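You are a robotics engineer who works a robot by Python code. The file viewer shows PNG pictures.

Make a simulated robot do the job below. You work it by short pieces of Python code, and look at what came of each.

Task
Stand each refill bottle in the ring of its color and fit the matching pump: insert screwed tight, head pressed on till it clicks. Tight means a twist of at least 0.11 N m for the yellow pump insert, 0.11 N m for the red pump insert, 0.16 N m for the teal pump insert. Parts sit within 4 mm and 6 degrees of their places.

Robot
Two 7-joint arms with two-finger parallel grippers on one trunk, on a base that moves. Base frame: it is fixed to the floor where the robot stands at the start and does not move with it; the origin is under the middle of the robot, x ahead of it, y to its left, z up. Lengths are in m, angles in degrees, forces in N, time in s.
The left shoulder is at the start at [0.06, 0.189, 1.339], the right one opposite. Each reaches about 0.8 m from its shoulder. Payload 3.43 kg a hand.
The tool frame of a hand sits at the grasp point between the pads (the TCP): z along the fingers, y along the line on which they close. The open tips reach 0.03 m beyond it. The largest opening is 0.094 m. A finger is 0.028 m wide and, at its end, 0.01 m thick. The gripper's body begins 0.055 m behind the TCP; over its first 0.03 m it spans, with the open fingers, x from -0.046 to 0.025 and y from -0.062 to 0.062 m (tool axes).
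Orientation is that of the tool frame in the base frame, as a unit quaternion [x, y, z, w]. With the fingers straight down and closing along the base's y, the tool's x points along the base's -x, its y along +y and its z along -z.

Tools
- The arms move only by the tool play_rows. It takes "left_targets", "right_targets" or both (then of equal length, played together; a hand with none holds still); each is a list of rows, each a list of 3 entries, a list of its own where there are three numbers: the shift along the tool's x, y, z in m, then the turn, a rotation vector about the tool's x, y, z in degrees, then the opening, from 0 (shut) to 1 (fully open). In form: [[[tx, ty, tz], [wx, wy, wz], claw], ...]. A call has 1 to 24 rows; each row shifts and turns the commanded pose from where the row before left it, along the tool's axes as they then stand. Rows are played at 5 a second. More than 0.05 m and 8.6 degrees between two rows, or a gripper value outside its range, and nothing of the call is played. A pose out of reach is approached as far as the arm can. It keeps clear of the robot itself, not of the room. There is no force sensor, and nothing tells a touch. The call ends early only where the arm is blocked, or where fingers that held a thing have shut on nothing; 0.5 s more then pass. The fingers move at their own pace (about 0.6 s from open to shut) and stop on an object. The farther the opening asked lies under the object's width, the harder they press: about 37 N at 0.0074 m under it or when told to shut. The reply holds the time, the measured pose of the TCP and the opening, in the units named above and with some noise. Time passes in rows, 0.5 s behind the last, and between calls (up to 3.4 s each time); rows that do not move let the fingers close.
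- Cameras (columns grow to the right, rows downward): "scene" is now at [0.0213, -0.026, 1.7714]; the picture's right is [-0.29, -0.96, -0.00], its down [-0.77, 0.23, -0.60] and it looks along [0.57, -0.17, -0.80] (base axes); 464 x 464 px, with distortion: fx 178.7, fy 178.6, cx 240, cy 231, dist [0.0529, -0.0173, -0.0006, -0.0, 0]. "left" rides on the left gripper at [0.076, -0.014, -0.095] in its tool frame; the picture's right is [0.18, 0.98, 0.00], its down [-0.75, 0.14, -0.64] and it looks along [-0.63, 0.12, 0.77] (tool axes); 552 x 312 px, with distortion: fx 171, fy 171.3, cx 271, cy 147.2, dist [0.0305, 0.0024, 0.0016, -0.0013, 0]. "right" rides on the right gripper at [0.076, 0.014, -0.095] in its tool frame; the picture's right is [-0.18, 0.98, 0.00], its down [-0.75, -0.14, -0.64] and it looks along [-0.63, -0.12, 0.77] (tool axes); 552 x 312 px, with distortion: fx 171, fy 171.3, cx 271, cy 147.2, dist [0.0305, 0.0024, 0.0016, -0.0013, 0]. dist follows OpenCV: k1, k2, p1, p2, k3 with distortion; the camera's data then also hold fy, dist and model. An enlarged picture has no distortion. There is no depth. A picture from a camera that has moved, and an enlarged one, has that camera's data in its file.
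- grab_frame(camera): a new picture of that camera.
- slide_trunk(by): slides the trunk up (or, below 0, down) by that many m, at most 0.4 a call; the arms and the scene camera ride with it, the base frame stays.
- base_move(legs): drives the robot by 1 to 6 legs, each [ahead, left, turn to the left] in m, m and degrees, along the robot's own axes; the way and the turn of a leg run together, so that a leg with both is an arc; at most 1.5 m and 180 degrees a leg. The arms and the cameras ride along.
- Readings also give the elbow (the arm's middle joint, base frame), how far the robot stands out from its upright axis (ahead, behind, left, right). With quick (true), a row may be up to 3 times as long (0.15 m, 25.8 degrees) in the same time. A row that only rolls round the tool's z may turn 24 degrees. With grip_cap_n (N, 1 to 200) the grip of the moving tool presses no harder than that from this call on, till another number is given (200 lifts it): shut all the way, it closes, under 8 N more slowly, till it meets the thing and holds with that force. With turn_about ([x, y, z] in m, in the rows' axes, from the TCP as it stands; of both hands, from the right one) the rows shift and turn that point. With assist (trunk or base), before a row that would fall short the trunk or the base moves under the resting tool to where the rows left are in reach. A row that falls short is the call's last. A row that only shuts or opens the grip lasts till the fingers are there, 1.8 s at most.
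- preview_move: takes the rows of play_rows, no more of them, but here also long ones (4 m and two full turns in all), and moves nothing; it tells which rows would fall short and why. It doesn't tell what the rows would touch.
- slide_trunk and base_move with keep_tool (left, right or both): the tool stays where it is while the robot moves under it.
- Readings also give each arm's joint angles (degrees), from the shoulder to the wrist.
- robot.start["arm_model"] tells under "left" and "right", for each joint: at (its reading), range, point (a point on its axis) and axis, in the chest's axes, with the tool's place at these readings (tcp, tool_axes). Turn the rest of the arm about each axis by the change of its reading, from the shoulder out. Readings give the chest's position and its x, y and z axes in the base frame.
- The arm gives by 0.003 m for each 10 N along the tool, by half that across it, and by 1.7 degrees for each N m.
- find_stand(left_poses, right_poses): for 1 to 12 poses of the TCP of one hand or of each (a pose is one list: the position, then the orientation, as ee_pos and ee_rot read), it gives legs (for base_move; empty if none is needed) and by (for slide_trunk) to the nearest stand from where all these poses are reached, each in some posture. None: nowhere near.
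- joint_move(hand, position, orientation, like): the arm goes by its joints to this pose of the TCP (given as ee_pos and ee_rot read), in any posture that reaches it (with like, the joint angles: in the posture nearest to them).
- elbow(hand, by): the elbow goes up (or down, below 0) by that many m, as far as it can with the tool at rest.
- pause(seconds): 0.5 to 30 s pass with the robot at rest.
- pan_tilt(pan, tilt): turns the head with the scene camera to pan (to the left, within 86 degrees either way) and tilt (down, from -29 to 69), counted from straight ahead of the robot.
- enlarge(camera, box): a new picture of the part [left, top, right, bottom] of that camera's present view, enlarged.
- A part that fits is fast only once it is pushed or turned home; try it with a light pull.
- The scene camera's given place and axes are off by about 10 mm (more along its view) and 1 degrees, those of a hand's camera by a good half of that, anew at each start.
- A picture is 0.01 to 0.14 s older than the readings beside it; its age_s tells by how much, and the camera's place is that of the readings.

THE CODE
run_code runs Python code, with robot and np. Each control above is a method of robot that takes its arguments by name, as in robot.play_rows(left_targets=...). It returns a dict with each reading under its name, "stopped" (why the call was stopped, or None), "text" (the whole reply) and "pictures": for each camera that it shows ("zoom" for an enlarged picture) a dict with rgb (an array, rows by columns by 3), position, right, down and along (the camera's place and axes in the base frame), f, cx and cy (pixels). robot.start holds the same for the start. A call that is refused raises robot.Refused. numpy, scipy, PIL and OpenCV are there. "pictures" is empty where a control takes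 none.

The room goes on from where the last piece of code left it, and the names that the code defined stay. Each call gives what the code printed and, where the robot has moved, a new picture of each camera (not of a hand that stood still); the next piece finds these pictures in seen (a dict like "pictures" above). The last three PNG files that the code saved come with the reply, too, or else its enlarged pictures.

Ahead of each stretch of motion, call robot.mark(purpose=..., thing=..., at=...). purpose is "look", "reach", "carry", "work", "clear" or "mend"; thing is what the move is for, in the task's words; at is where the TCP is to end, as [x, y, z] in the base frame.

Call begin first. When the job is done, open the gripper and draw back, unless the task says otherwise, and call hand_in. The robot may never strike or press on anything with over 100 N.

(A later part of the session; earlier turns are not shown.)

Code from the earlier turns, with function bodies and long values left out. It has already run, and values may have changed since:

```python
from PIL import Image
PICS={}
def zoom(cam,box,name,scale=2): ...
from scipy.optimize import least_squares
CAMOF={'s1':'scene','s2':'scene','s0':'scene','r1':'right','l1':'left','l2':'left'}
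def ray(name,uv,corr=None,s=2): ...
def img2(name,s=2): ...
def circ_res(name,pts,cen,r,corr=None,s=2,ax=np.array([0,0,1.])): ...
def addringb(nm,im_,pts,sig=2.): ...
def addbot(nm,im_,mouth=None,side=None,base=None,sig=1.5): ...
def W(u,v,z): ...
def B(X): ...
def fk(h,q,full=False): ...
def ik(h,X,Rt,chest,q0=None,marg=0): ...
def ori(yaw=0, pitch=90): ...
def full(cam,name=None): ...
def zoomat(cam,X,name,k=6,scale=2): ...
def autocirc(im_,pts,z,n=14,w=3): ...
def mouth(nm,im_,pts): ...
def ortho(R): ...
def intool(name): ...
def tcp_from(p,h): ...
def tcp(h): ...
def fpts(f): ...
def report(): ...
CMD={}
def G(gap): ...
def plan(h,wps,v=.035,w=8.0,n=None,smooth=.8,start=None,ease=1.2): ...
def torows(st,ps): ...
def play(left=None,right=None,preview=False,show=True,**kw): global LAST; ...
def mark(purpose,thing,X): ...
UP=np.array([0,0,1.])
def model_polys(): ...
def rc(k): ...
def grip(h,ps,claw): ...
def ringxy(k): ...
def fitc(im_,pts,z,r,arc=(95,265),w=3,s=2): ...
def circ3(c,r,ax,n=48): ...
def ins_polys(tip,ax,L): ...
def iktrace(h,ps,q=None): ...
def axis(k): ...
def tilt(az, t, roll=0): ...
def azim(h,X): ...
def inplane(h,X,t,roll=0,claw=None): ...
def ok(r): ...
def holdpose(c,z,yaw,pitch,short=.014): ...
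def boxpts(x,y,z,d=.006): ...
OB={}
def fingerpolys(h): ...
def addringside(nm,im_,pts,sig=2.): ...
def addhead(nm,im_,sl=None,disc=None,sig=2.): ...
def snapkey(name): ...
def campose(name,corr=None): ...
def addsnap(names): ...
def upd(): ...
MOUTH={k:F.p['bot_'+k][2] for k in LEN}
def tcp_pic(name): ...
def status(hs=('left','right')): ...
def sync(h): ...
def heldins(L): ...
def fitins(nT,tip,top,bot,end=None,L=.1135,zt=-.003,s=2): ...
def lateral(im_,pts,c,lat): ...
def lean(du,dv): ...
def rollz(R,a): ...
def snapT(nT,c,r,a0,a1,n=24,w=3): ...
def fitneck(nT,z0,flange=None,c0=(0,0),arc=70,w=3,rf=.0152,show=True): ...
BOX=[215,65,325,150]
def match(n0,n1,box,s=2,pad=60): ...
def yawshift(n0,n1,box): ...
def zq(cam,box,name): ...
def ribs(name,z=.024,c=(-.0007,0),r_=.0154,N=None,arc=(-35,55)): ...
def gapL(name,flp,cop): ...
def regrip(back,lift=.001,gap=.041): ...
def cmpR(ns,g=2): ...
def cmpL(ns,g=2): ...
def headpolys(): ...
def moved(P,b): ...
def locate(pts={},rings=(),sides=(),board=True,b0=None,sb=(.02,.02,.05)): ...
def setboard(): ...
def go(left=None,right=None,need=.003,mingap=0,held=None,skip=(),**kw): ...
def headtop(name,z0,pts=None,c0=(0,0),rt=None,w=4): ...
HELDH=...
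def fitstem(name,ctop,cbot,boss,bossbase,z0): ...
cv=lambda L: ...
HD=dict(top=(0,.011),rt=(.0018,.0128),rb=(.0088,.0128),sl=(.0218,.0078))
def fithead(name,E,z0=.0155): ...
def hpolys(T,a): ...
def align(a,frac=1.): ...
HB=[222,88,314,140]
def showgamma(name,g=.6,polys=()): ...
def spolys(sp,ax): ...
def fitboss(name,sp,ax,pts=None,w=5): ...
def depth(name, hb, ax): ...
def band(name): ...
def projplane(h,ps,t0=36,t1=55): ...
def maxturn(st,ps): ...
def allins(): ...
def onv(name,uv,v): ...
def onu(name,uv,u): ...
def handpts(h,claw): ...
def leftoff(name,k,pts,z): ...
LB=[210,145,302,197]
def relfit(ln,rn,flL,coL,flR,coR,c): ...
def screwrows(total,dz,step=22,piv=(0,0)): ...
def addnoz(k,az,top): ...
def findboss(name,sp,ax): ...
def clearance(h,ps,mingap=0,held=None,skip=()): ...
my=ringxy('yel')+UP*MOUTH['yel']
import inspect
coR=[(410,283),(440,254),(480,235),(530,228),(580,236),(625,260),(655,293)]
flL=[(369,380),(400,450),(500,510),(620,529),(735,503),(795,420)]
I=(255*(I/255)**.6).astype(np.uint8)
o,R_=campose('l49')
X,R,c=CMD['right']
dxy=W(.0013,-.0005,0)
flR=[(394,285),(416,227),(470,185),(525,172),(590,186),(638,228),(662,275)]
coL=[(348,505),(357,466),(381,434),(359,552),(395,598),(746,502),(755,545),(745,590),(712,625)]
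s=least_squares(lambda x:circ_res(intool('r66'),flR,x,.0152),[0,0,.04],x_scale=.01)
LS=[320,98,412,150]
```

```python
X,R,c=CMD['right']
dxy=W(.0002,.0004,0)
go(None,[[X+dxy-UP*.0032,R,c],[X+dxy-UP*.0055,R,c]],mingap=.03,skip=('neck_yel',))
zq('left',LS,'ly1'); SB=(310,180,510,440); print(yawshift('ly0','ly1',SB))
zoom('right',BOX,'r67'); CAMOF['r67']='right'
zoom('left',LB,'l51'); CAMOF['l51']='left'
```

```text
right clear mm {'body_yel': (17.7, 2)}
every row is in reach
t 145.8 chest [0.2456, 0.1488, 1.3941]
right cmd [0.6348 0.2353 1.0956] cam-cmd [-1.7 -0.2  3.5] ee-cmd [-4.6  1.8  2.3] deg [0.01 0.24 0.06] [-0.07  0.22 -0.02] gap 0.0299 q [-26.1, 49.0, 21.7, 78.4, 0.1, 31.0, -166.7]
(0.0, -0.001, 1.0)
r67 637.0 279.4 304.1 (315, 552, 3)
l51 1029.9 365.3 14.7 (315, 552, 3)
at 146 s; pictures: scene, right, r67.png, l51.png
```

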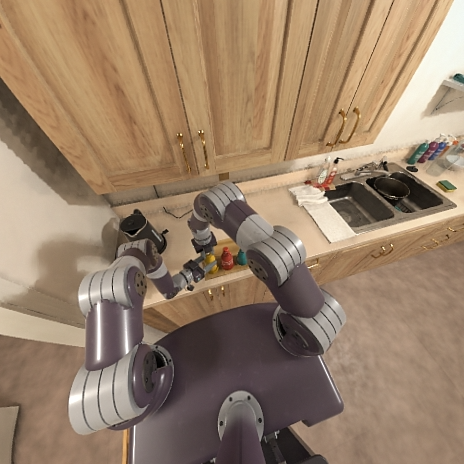

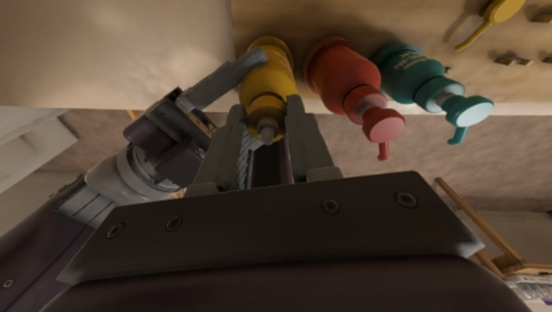

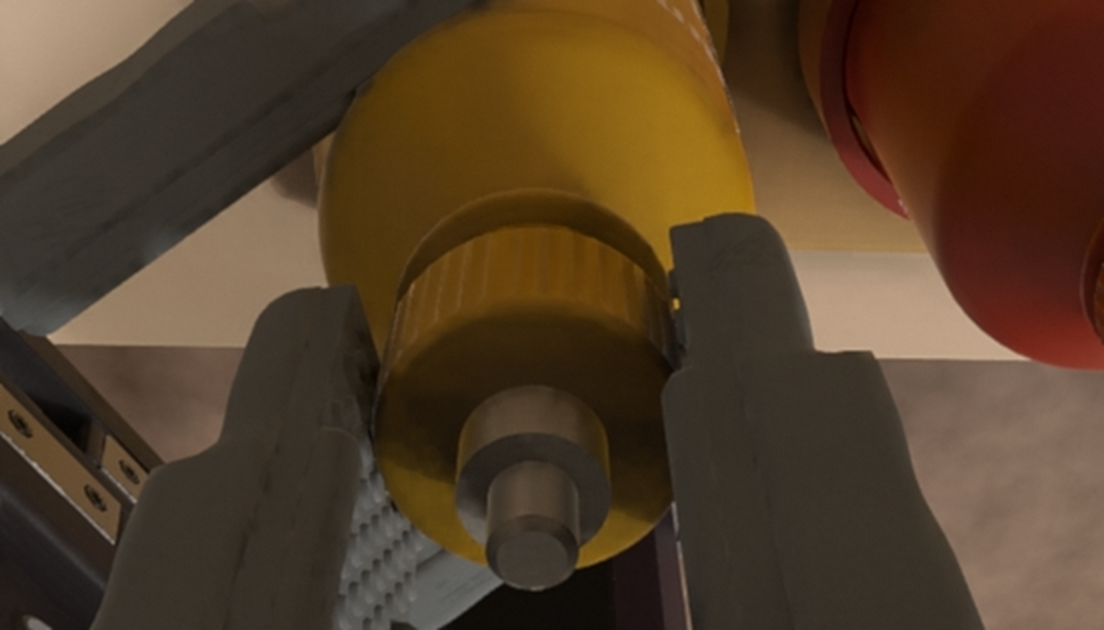

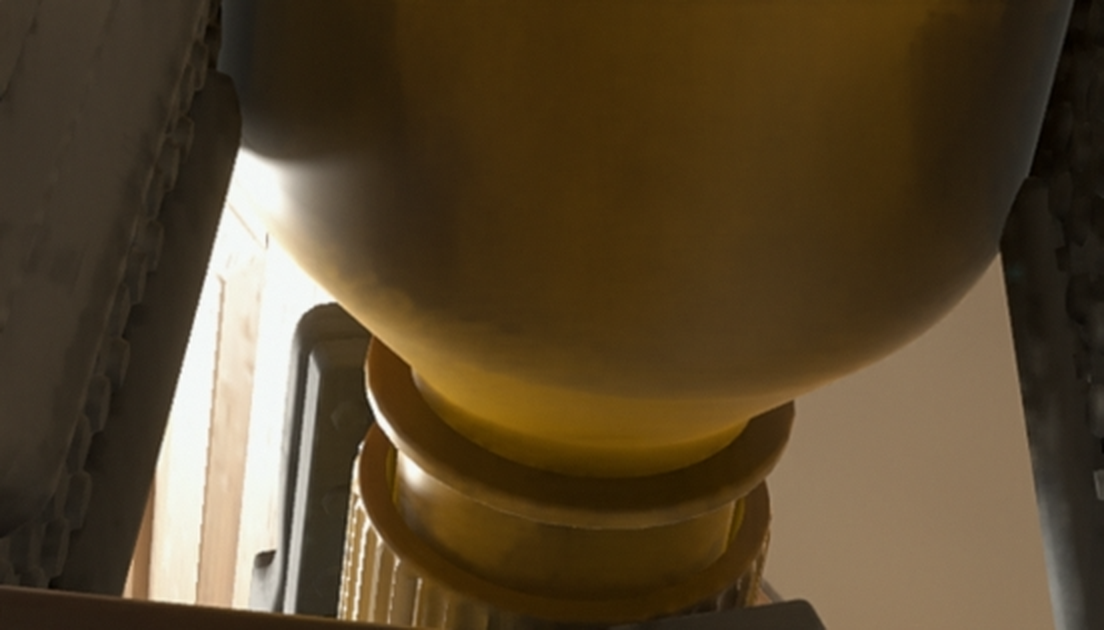

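```python
ps=screwrows(332,.0026,piv=(-.0009,0))
mark('work','yellow pump insert',ps[-1][0])
go(None,ps,mingap=.03,skip=('neck_yel',),grip_cap_n=15)
zq('left',LS,'ly2'); print(yawshift('ly0','ly2',SB))
zoom('right',BOX,'r68'); CAMOF['r68']='right'
zoom('left',LB,'l52'); CAMOF['l52']='left'
```

```text
every row is in reach
t 149.5 chest [0.2458, 0.1473, 1.3951]
right cmd [0.6346 0.2357 1.093 ] cam-cmd [-2.6  0.8  2.5] ee-cmd [-4.3 -0.4  4.1] deg [0.25 0.25 0.19] [0.2  0.12 0.14] gap 0.0299 q [-25.8, 48.5, 23.7, 76.8, 0.6, 31.1, 164.4]
(-0.096, -0.079, 0.99)
r68 637.0 279.4 304.1 (315, 552, 3)
l52 1029.9 365.3 14.7 (315, 552, 3)
at 149 s; pictures: scene, right, r68.png, l52.png
```

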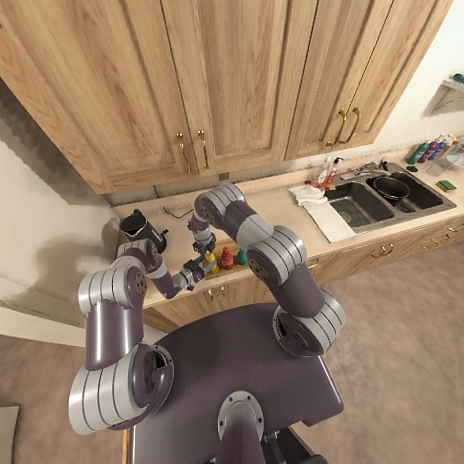

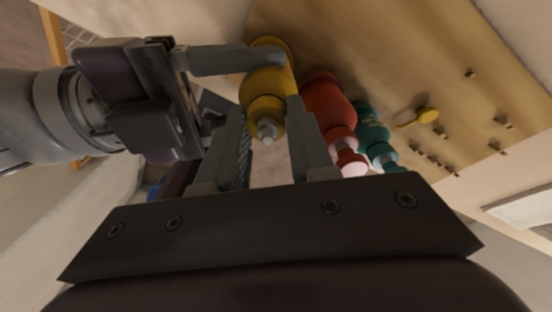

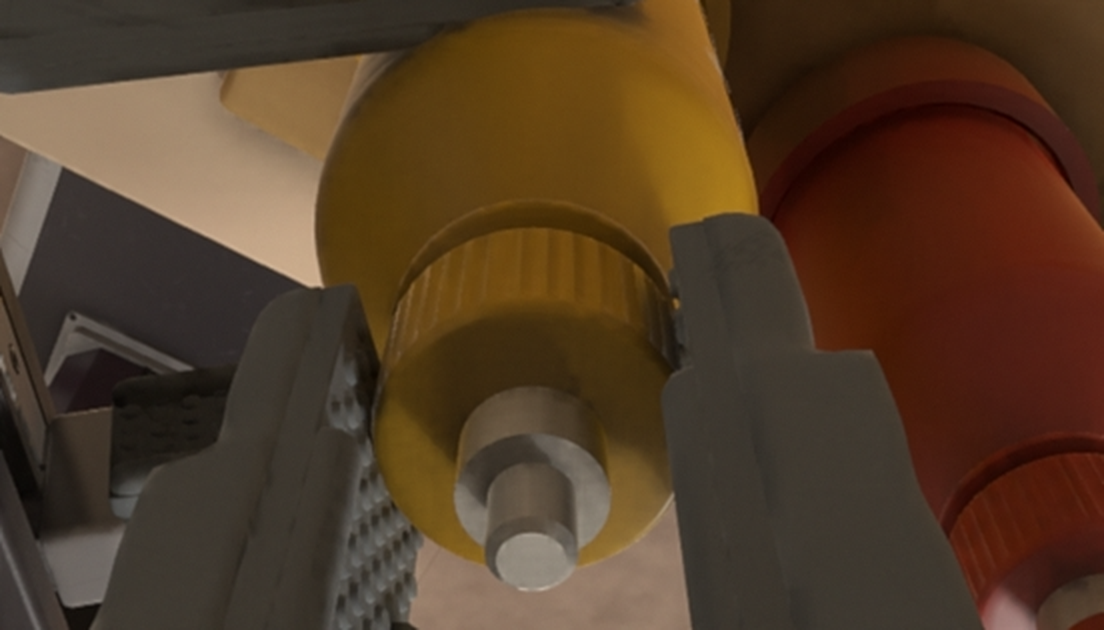

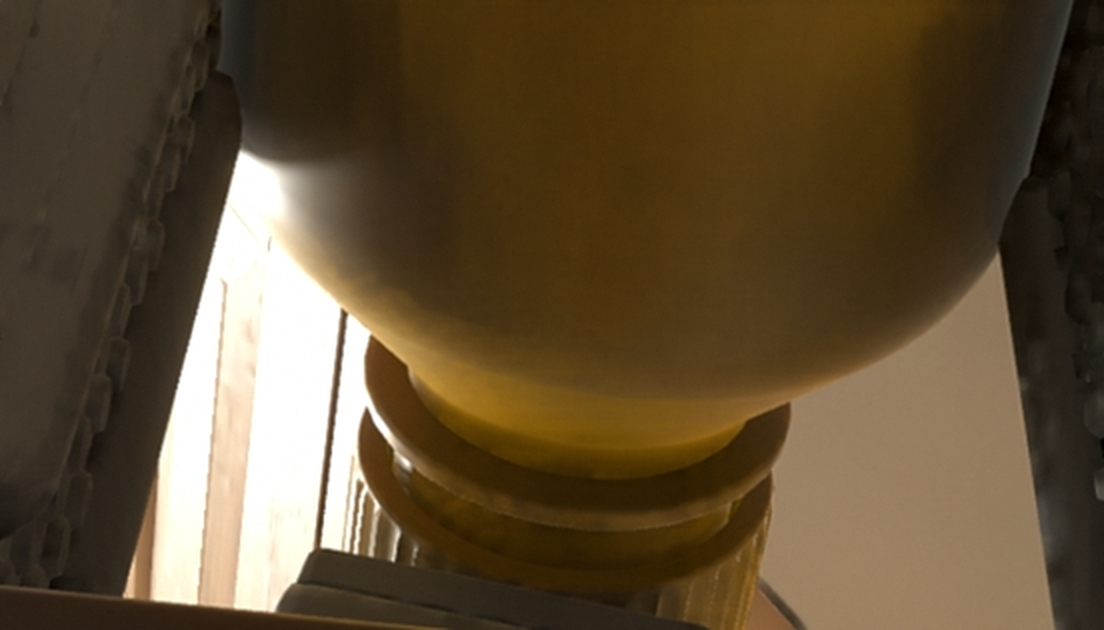

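```python
mark('work','yellow pump insert',CMD['right'][0]-UP*.0007)
go(None,regrip(280),mingap=.03,skip=('neck_yel',))
zq('right',BOX,'r69'); zq('left',LS,'ly3'); print(yawshift('ly0','ly3',SB))
go(None,screwrows(215,.0017,piv=(-.0005,0)),mingap=.03,skip=('neck_yel',))
zq('left',LS,'ly4'); print(yawshift('ly0','ly4',SB))
zoom('right',BOX,'r70'); CAMOF['r70']='right'
zoom('left',LB,'l53'); CAMOF['l53']='left'
cmpR(['r69','r70'])
```

```text
every row is in reach
t 153.8 chest [0.2465, 0.1483, 1.3944]
right cmd [0.6346 0.2357 1.094 ] cam-cmd [-3.1  0.   0.2] ee-cmd [-2.5  0.5 -0.1] deg [ 0.03 -0.03  0.11] [ 0.11 -0.02  0.07] gap 0.0301 q [-26.1, 48.1, 25.2, 75.6, -0.1, 31.0, -114.6]
(-0.035, -0.146, 0.99)
every row is in reach
t 156.5 chest [0.2465, 0.1481, 1.3943]
right cmd [0.6341 0.2365 1.0923] cam-cmd [-1.4 -0.7  0.2] ee-cmd [-2.   0.2  1.5] deg [-0.11  0.09  0.73] [-0.1   0.05  0.78] gap 0.0297 q [-26.2, 48.0, 25.9, 74.8, -0.1, 31.3, 99.9]
(-0.447, 0.024, 0.98)
r70 637.0 279.4 304.1 (315, 552, 3)
l53 1029.9 365.3 14.7 (315, 552, 3)
at 156 s; pictures: scene, right, r70.png, l53.png, cmp.png
```

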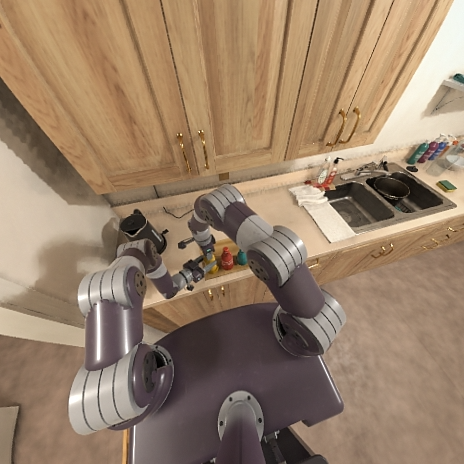

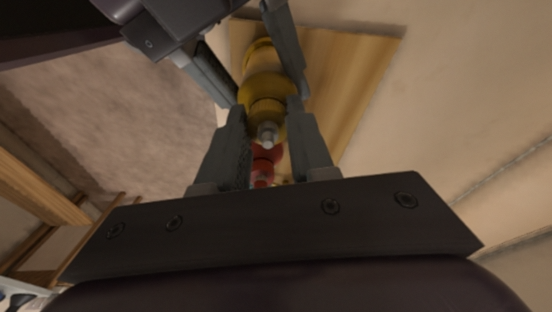

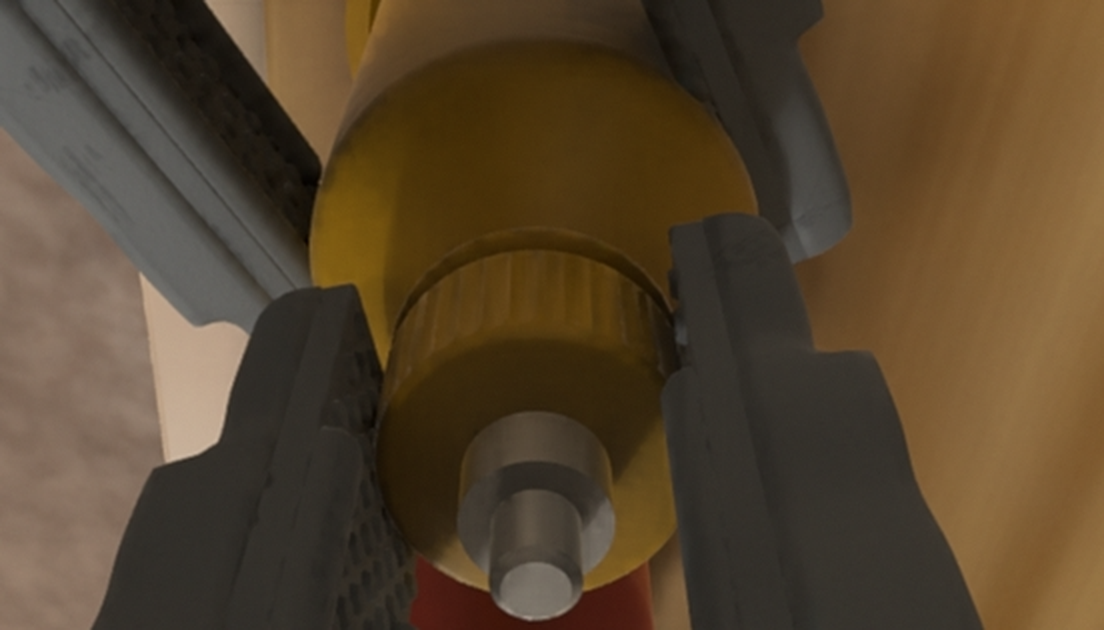

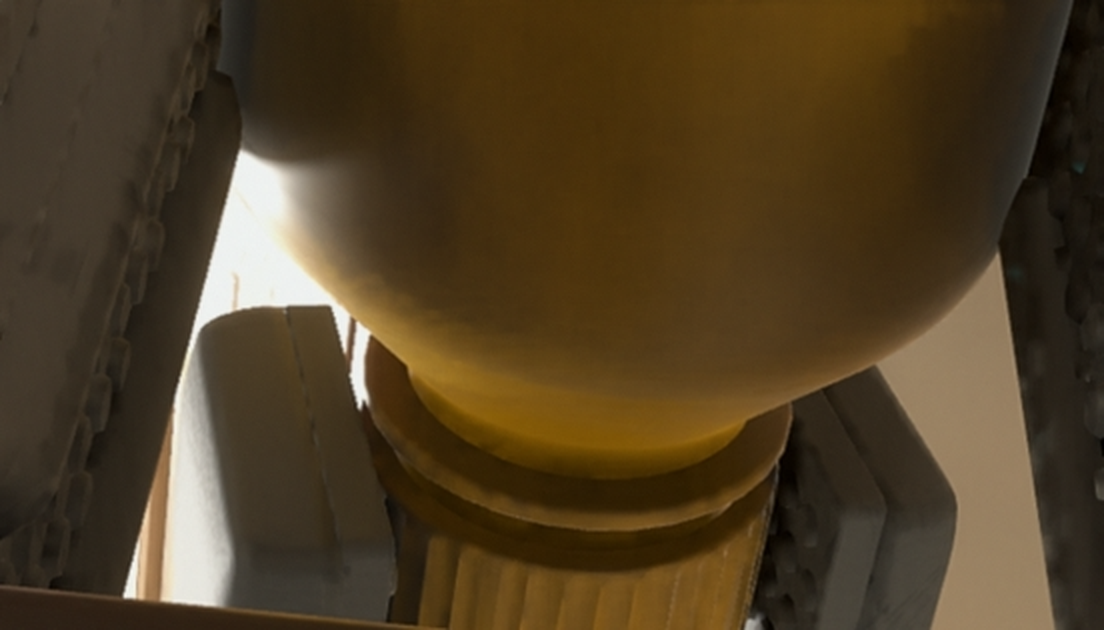

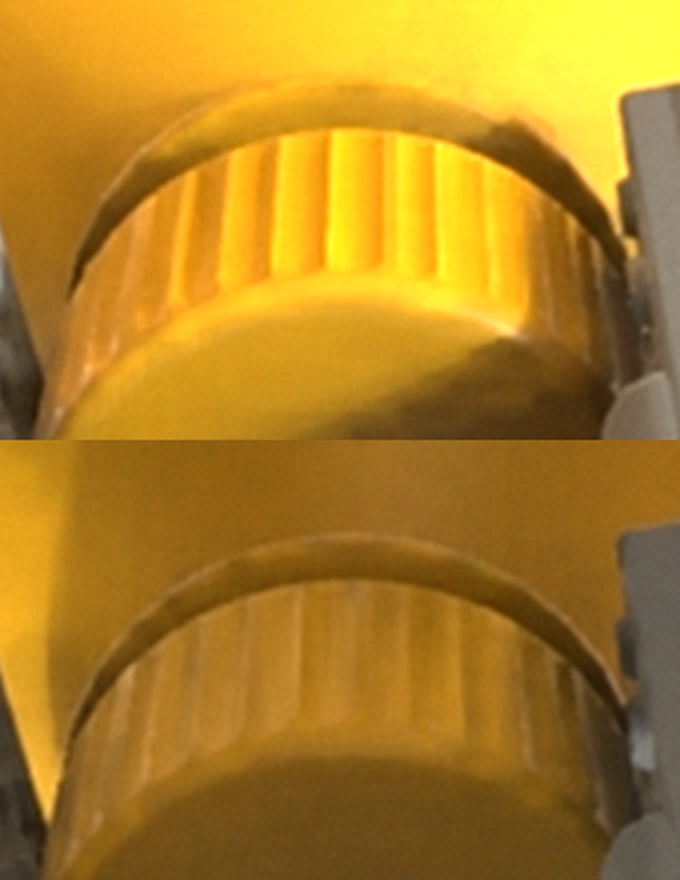

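```python
go(None,screwrows(16,.0001,step=8,piv=(-.0015,0)),mingap=.03,skip=('neck_yel',),grip_cap_n=16)
zq('left',LS,'ly5'); print(yawshift('ly0','ly5',SB))
zq('right',BOX,'r71'); zq('left',LB,'l54')
cmpR(['r70','r71']); cmpL(['l53','l54'])
```

```text
every row is in reach
t 157.2 chest [0.2466, 0.1483, 1.3943]
right cmd [0.6345 0.2365 1.0922] cam-cmd [-2.3  1.8 -0.9] ee-cmd [-1.   0.2 -0.4] deg [-0.12  0.34  0.66] [-0.06  0.32  0.59] gap 0.03 q [-26.2, 48.4, 25.8, 74.3, 0.0, 31.7, 115.9]
(-0.578, -0.158, 0.98)
at 157 s; pictures: scene, right, cmp.png, cmp2.png
```

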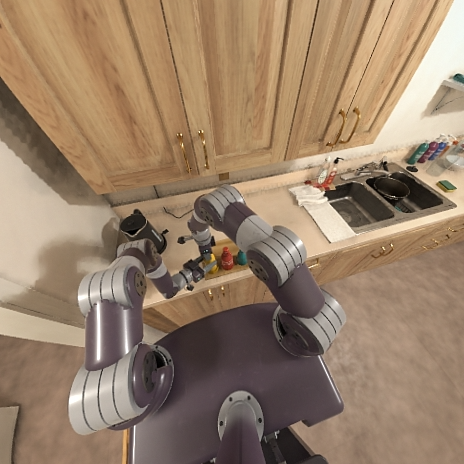

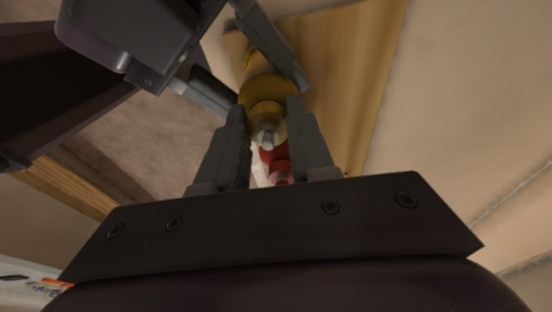

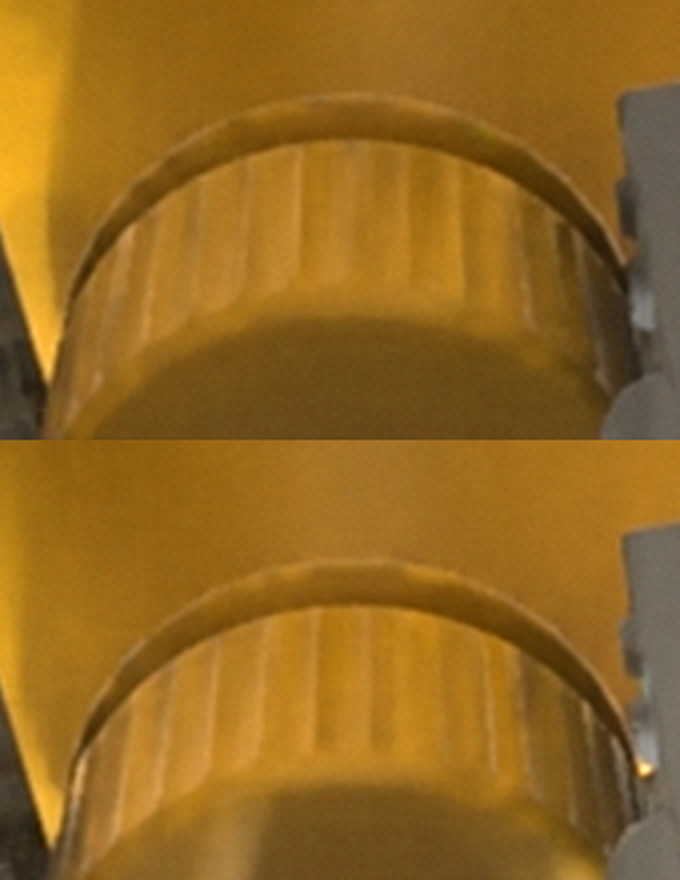

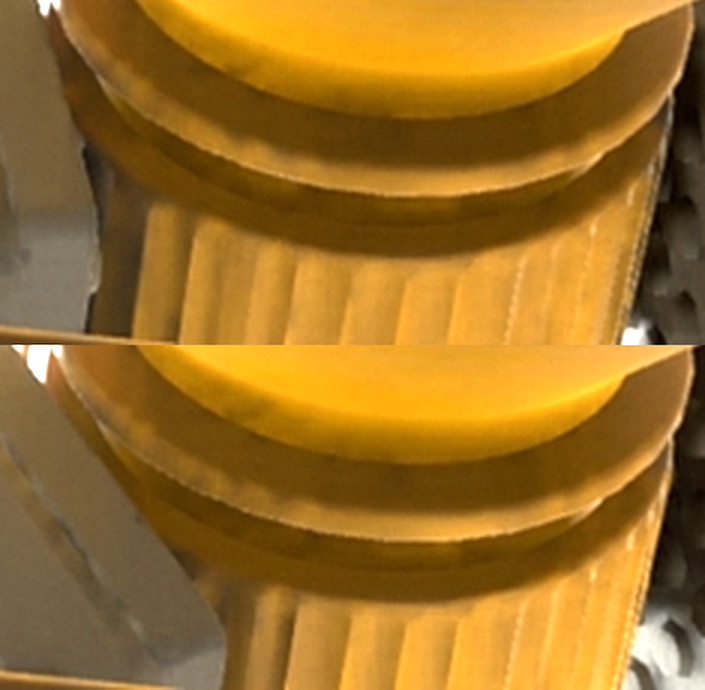

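```python
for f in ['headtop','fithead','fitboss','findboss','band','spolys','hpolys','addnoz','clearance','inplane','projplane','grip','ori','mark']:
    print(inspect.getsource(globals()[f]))
print(HELDH)
for k,v in OB.items(): print(k, B(np.array([*v[0],0]))[:2] if len(v)==3 else v, v[1:])
for k in PICS:
    if k[0]=='r' and k[1:].isdigit() and 24<=int(k[1:])<40: print(k,B(np.array(PICS[k]['position'])),round(PICS[k]['f']))
Image.fromarray(np.concatenate([np.concatenate([PICS[n]['rgb'][:312] for n in row],1) for row in (('r51','r52','r53'),('r54','r55','r56'),('r57','r58','r59'))],0)).save('cmp.png')
```

```text
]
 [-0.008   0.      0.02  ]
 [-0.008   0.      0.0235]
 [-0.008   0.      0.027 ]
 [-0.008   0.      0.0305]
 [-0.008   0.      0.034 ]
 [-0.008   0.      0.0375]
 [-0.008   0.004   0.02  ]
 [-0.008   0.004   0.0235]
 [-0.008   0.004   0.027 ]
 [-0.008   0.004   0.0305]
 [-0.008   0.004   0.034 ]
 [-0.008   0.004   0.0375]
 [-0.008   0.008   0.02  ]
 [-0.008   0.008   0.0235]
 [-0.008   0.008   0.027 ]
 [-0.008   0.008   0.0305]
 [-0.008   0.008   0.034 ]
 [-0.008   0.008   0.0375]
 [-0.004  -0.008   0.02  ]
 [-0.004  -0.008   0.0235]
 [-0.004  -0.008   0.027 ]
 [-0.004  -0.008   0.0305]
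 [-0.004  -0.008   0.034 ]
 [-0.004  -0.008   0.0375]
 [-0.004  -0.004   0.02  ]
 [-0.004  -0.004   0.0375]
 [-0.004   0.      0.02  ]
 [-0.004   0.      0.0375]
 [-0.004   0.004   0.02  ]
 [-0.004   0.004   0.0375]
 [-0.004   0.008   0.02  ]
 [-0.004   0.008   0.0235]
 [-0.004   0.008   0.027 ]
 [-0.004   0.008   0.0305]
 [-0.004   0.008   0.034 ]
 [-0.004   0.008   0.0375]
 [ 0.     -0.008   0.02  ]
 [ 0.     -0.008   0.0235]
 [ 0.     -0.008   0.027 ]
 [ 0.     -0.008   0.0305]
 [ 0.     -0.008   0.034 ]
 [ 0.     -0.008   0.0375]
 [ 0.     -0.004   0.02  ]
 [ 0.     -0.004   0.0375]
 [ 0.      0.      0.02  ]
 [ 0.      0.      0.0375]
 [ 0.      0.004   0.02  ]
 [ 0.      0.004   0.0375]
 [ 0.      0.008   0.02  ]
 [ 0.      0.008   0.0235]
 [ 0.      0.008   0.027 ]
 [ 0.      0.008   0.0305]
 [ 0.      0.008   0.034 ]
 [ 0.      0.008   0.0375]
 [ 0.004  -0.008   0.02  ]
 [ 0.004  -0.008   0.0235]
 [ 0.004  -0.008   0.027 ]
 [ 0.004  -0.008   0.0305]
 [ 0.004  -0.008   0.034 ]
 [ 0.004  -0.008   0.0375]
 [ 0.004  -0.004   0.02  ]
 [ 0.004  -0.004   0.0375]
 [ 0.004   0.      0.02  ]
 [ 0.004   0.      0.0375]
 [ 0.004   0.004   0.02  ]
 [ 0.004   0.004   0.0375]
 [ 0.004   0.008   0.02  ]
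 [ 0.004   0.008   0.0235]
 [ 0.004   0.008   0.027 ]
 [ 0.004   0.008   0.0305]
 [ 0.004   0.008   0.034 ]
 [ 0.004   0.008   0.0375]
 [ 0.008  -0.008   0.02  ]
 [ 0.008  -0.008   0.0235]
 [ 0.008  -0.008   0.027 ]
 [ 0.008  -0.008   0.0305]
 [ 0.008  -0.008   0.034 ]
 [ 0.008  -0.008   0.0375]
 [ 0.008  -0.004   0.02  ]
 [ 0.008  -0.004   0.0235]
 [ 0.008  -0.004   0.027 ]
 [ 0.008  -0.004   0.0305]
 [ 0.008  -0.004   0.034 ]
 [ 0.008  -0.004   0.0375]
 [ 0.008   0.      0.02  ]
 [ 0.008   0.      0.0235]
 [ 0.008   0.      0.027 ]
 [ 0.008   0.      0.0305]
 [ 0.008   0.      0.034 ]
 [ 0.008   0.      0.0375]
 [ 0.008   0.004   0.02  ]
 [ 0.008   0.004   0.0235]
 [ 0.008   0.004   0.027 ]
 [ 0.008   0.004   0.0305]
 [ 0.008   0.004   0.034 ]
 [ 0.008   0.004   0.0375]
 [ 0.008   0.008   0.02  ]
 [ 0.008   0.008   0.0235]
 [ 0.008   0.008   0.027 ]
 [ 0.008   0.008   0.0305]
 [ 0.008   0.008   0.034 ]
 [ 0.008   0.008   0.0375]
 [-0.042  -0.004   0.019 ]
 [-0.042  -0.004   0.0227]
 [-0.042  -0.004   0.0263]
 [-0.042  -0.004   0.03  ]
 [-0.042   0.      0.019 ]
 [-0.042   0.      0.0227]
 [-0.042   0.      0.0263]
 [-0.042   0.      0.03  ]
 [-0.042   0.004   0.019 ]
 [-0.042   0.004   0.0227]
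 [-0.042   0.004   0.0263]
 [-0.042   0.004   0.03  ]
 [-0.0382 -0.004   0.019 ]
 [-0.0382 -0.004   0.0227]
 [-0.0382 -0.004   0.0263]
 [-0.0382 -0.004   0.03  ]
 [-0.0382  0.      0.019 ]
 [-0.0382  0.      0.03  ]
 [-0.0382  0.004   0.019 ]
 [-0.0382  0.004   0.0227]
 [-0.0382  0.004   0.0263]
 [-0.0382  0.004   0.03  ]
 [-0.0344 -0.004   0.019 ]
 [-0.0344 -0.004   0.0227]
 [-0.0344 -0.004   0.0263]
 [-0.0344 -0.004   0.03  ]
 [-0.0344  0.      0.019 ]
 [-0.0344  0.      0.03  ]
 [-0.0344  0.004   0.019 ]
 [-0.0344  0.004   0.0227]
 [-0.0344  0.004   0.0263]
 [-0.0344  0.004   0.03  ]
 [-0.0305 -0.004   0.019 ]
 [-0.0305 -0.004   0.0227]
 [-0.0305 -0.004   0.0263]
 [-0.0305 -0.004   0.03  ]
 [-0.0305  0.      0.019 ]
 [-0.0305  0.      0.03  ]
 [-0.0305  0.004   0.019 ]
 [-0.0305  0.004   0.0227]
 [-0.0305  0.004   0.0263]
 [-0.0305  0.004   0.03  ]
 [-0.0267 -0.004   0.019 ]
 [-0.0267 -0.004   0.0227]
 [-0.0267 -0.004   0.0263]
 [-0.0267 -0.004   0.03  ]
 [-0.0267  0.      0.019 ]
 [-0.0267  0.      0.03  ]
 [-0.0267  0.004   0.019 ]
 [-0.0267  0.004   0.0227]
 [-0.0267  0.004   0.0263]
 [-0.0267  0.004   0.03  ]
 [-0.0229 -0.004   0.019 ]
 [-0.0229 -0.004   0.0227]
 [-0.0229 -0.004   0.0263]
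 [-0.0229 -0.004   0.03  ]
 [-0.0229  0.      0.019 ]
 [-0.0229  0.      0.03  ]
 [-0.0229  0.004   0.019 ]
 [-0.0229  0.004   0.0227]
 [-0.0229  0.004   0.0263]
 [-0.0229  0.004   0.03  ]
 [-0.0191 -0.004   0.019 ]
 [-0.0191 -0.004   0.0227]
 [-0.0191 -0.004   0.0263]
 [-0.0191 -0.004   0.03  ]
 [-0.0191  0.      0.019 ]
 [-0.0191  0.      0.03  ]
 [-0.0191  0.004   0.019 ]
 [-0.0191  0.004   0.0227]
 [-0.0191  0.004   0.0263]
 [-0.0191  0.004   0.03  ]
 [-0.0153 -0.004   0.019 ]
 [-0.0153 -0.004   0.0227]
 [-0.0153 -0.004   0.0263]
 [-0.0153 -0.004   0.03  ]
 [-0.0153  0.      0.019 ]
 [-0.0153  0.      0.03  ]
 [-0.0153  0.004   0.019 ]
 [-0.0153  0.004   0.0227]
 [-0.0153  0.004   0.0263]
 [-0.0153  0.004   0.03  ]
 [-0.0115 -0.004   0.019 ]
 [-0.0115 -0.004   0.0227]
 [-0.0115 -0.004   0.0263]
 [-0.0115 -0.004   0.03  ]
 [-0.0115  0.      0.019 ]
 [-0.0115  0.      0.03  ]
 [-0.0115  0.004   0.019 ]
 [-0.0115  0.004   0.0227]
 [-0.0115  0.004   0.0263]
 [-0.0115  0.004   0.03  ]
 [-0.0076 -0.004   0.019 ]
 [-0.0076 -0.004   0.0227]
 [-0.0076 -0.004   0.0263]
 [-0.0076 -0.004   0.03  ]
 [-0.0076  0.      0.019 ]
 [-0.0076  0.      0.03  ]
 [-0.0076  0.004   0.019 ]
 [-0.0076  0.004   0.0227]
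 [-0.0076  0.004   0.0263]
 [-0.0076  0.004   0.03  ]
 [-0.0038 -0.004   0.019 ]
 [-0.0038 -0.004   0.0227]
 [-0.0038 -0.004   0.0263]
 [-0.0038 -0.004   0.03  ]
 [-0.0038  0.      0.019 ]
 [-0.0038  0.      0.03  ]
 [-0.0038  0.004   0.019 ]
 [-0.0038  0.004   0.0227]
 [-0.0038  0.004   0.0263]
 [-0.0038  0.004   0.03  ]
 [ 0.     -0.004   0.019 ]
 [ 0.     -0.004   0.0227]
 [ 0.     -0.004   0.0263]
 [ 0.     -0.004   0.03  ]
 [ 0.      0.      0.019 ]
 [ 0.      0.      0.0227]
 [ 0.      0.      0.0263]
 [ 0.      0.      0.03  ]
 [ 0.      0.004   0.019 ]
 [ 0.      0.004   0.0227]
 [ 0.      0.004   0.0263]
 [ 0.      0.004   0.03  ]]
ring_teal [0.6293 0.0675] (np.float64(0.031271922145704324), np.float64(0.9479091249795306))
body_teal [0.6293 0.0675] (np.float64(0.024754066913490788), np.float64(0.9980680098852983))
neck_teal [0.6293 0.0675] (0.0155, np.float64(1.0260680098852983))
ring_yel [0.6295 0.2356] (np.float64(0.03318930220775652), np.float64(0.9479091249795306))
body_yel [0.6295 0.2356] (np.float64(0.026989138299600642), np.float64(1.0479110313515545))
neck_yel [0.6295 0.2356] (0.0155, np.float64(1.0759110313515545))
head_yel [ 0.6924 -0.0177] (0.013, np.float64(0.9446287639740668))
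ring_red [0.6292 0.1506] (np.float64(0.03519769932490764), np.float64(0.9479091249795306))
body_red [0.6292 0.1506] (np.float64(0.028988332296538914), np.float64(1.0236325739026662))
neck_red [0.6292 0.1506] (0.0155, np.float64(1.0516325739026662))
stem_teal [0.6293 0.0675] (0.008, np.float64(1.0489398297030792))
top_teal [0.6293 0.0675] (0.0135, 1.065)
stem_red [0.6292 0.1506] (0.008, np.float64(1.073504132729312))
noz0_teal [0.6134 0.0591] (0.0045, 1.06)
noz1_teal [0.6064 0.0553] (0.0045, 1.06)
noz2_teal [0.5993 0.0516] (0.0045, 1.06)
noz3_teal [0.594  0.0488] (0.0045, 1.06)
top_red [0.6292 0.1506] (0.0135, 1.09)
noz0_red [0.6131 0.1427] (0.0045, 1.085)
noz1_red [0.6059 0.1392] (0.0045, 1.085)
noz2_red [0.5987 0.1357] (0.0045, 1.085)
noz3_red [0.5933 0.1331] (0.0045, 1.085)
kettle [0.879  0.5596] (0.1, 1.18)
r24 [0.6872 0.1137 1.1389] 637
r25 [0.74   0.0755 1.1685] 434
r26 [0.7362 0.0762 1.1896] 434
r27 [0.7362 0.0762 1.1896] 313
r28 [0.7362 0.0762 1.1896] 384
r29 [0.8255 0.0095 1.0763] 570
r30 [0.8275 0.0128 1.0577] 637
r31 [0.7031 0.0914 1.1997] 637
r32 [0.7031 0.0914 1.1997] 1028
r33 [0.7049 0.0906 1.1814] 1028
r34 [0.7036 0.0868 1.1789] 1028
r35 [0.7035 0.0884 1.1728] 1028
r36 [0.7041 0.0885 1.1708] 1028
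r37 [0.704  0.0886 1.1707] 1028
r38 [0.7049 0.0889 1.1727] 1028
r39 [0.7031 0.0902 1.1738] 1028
at 157 s; pictures: cmp.png
```

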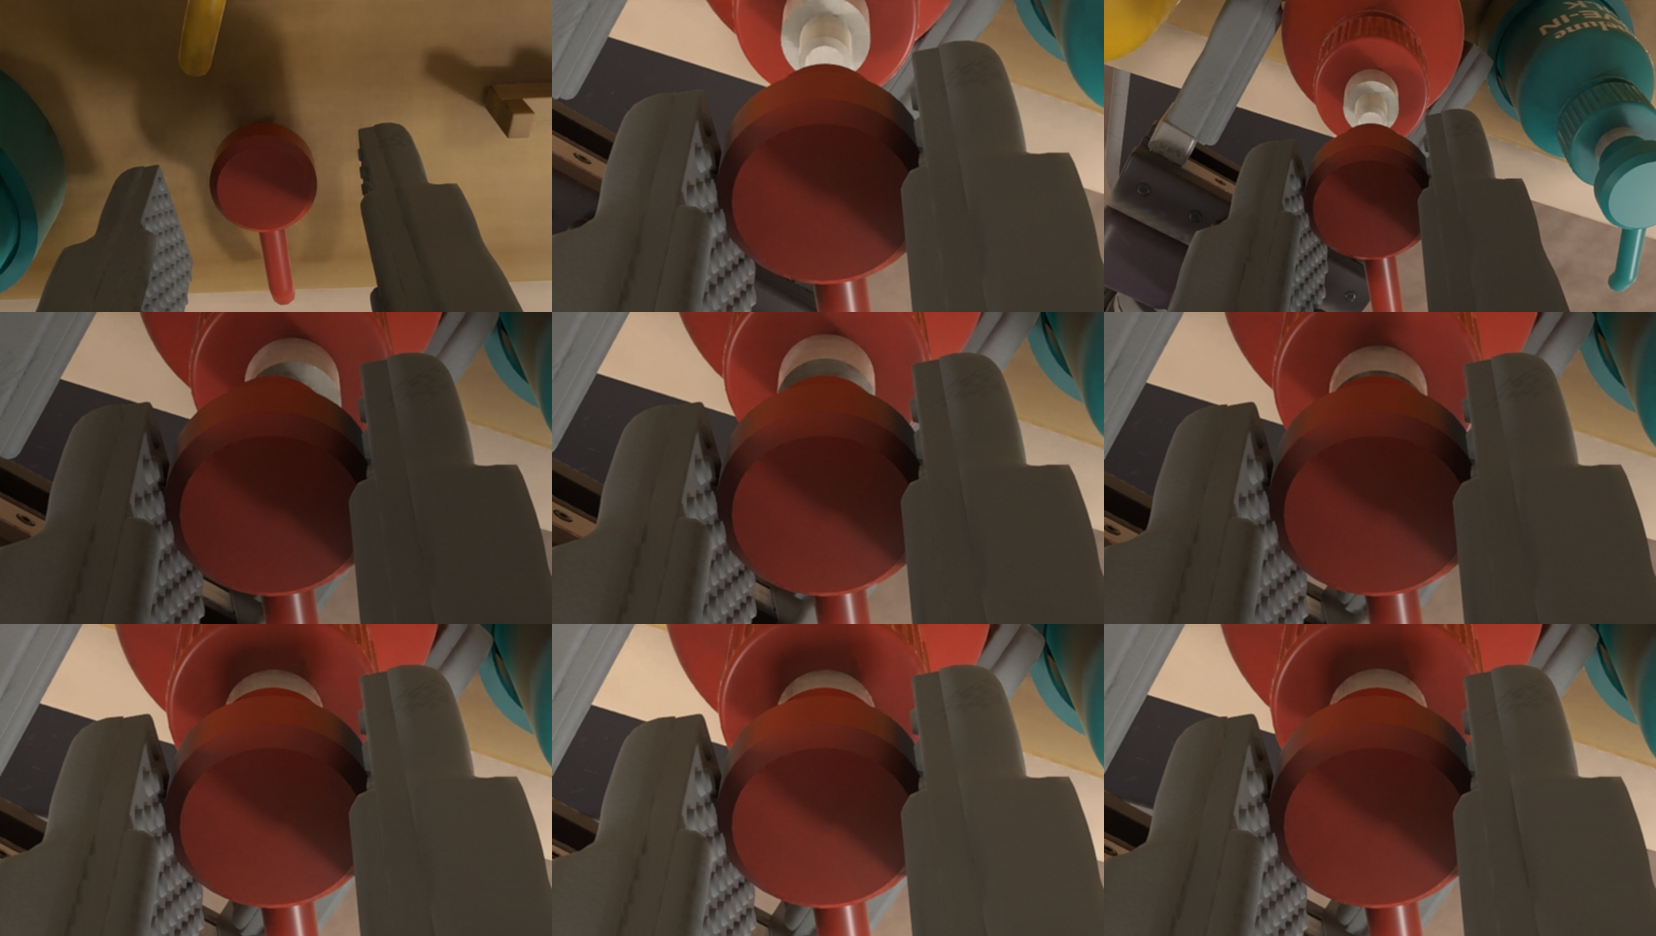

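```python
OB['stem_yel']=(ringxy('yel')[:2],.008,MOUTH['yel']+.021)
X,R,c=CMD['right']; print(np.degrees(np.arctan2(-B(R[:,0])[1],-B(R[:,0])[0])))
hy=W(.6925,-.0177,0); g=G(.046)
st=[X,R,g]
wps=[(X+UP*.066,ori(-104),g),(W(.6925,.075,1.145),ori(-143),g),(hy+UP*1.06,ori(-172),g),(hy+UP*.984,ori(-175),G(.044))]
ps=[st]+plan('right',wps,start=st,v=.035,w=8,smooth=.6)
print(len(ps),maxturn(CMD['right'],ps))
for p in ps: print(np.round(B(p[0]),4),round(p[2],3))
clearance('right',ps,.03,None,('neck_yel',))
play(None,ps,preview=True)
```

```text
-91.0
15 7.99526
[0.6345 0.2365 1.0922] 0.489
[0.6345 0.2365 1.1049] 0.489
[0.6351 0.2348 1.136 ] 0.489
[0.6405 0.2198 1.1539] 0.489
[0.6513 0.1897 1.1543] 0.489
[0.6631 0.1569 1.1517] 0.489
[0.6749 0.1241 1.149 ] 0.489
[0.6859 0.0917 1.1449] 0.489
[0.6917 0.0625 1.1317] 0.489
[0.6925 0.0365 1.1097] 0.489
[0.6925 0.0111 1.0861] 0.489
[ 0.6925 -0.0099  1.0606] 0.489
[ 0.6925 -0.0172  1.0289] 0.481
[ 0.6925 -0.0177  0.9963] 0.472
[ 0.6925 -0.0177  0.984 ] 0.468
right clear mm {'body_yel': (14.3, 1), 'head_yel': (13.0, 15), 'stem_yel': (9.6, 3)}
every row is in reach
at 157 s; pictures: scene
```

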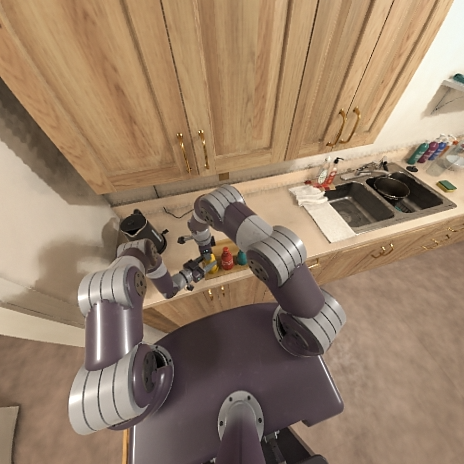

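```python
mark('reach','yellow pump head',hy+UP*.962)
go(None,ps,mingap=.03,skip=('neck_yel',))
zq('left',LS,'ly6'); print(yawshift('ly0','ly6',SB)); zq('left',LB,'l55'); cmpL(['l54','l55'])
zoom('right',[188,52,354,146],'r72'); CAMOF['r72']='right'
```

```text
right clear mm {'body_yel': (14.3, 1), 'head_yel': (13.0, 15), 'stem_yel': (9.6, 3)}
every row is in reach
t 161.4 chest [0.2458, 0.1473, 1.3948]
right cmd [ 0.6925 -0.0177  0.984 ] cam-cmd [-1.2  0.8 -0.4] ee-cmd [-1.1  0.2  0.3] deg [-0.19  0.21  0.25] [-0.17  0.19  0.17] gap 0.0463 q [6.5, 70.1, 21.7, 59.1, -0.4, 29.2, 168.0]
(-0.039, -0.174, 0.98)
r72 572.9 275.3 317.3 (315, 552, 3)
at 161 s; pictures: scene, right, cmp2.png, r72.png
```

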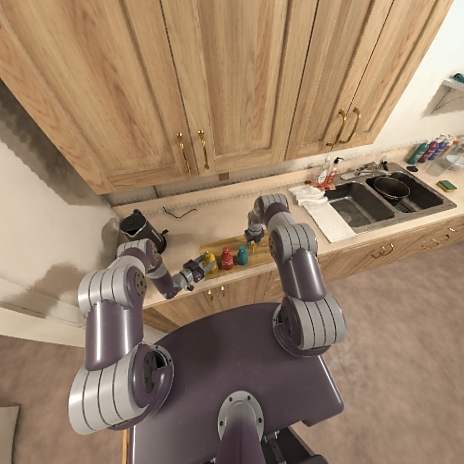

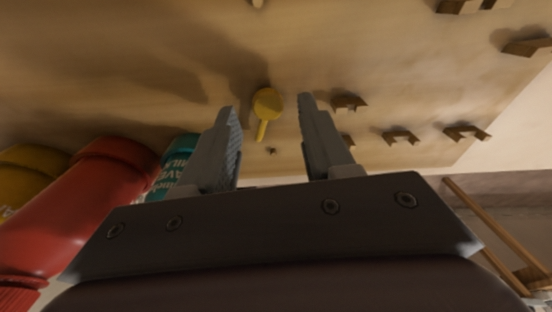

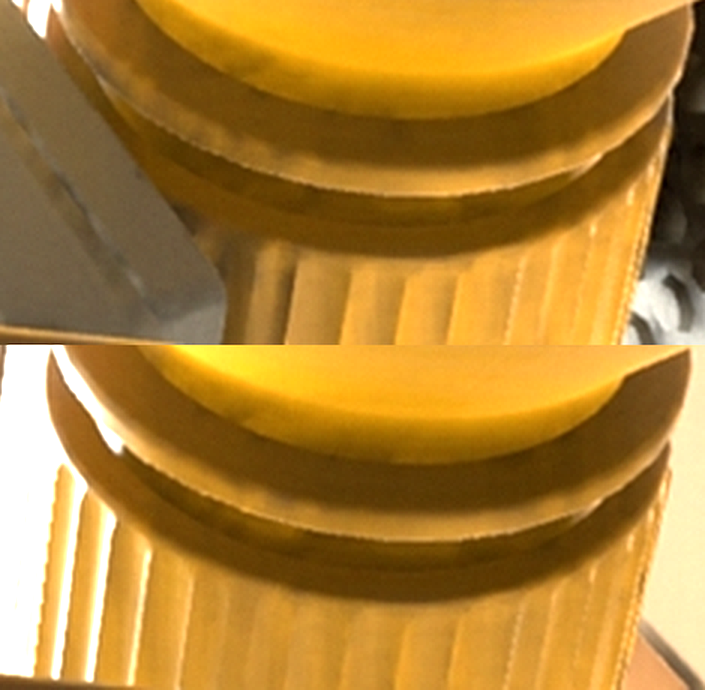

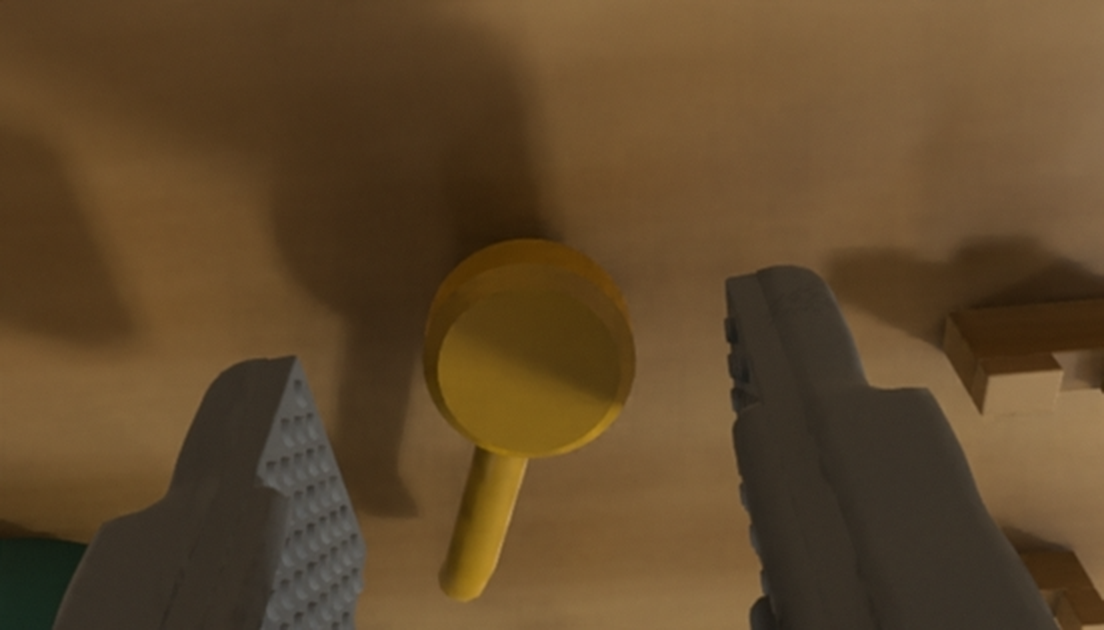

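```python
z0=.984-.9466
x=headtop('r72',z0,pts=[(438,370),(462,312),(530,287),(595,310),(622,370),(595,432),(530,458),(465,433)])
o,d=ray('r72T',(466,575)); Xn=o+d*(z0+.007-o[2])/d[2]; print('nozzle',Xn*1000,np.degrees(np.arctan2(Xn[1]-x[1],Xn[0]-x[0])))
E={}
print(HD)
zq('right',[188,52,354,146],'tmp')
print(B(np.array(PICS['r51']['position'])), B(np.array(PICS['r72']['position'])))
xr=headtop('r51',.9797-.9466,pts=[(432,370),(455,305),(525,274),(595,300),(624,365),(595,432),(528,460),(460,435)])
```

```text
head top in tool mm [ 0.83  0.05 11.28] z 37.4 res 0.74
nozzle [-32.0015 -15.9005  44.4   ] -154.09047826400013
{'top': (0, 0.011), 'rt': (0.0018, 0.0128), 'rb': (0.0088, 0.0128), 'sl': (0.0218, 0.0078)}
[ 0.7046 -0.0226  1.0747] [ 0.7686 -0.0238  1.0783]
head top in tool mm [ 0.85 -0.64 12.05] z 33.1 res 1.2
at 161 s; pictures: 569_zoom.png
```

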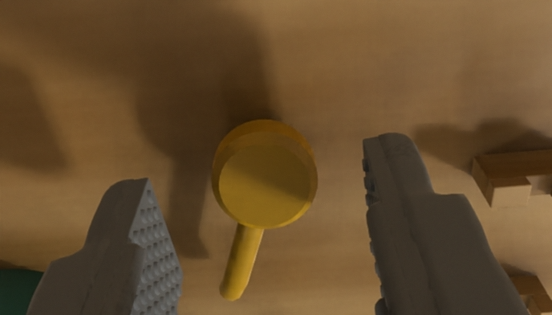

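```python
E={'top':[(438,370),(462,312),(530,287),(595,310),(622,370)],'rt':[(423,355),(432,398),(635,355),(625,400)],'rb':[(440,285),(480,250),(530,238),(580,252),(615,285)]}
T,a,b=fithead('r72',E,z0=z0)
X,R,c=CMD['right']
Xg=X+R[:,0]*.0012-UP*.022
go(None,grip('right',plan('right',[(Xg,None,G(.038))],v=.015),0),mingap=.0256,skip=('head_yel',),grip_cap_n=35)
zoom('right',HB,'r73'); CAMOF['r73']='right'
```

```text
head top [ 1.7163  0.3038 36.8402] tilt [ 1.7573 -1.0595] sleeve end [ 2.385  -0.0993 58.6402] res 0.66
right clear mm {'counter': (15.4, 3), 'board': (7.4, 3)}
every row is in reach
t 162.9 chest [0.2458, 0.1472, 1.3948]
right cmd [ 0.6937 -0.0176  0.962 ] cam-cmd [-2.5  0.2 -1.3] ee-cmd [-2.1  2.2 -1.9] deg [0.09 0.05 0.29] [ 0.03 -0.11  0.17] gap 0.0243 q [6.5, 74.7, 20.8, 55.6, 0.0, 28.8, 167.5]
r73 1028.2 293.6 356.1 (315, 552, 3)
at 163 s; pictures: scene, right, r73.png
```

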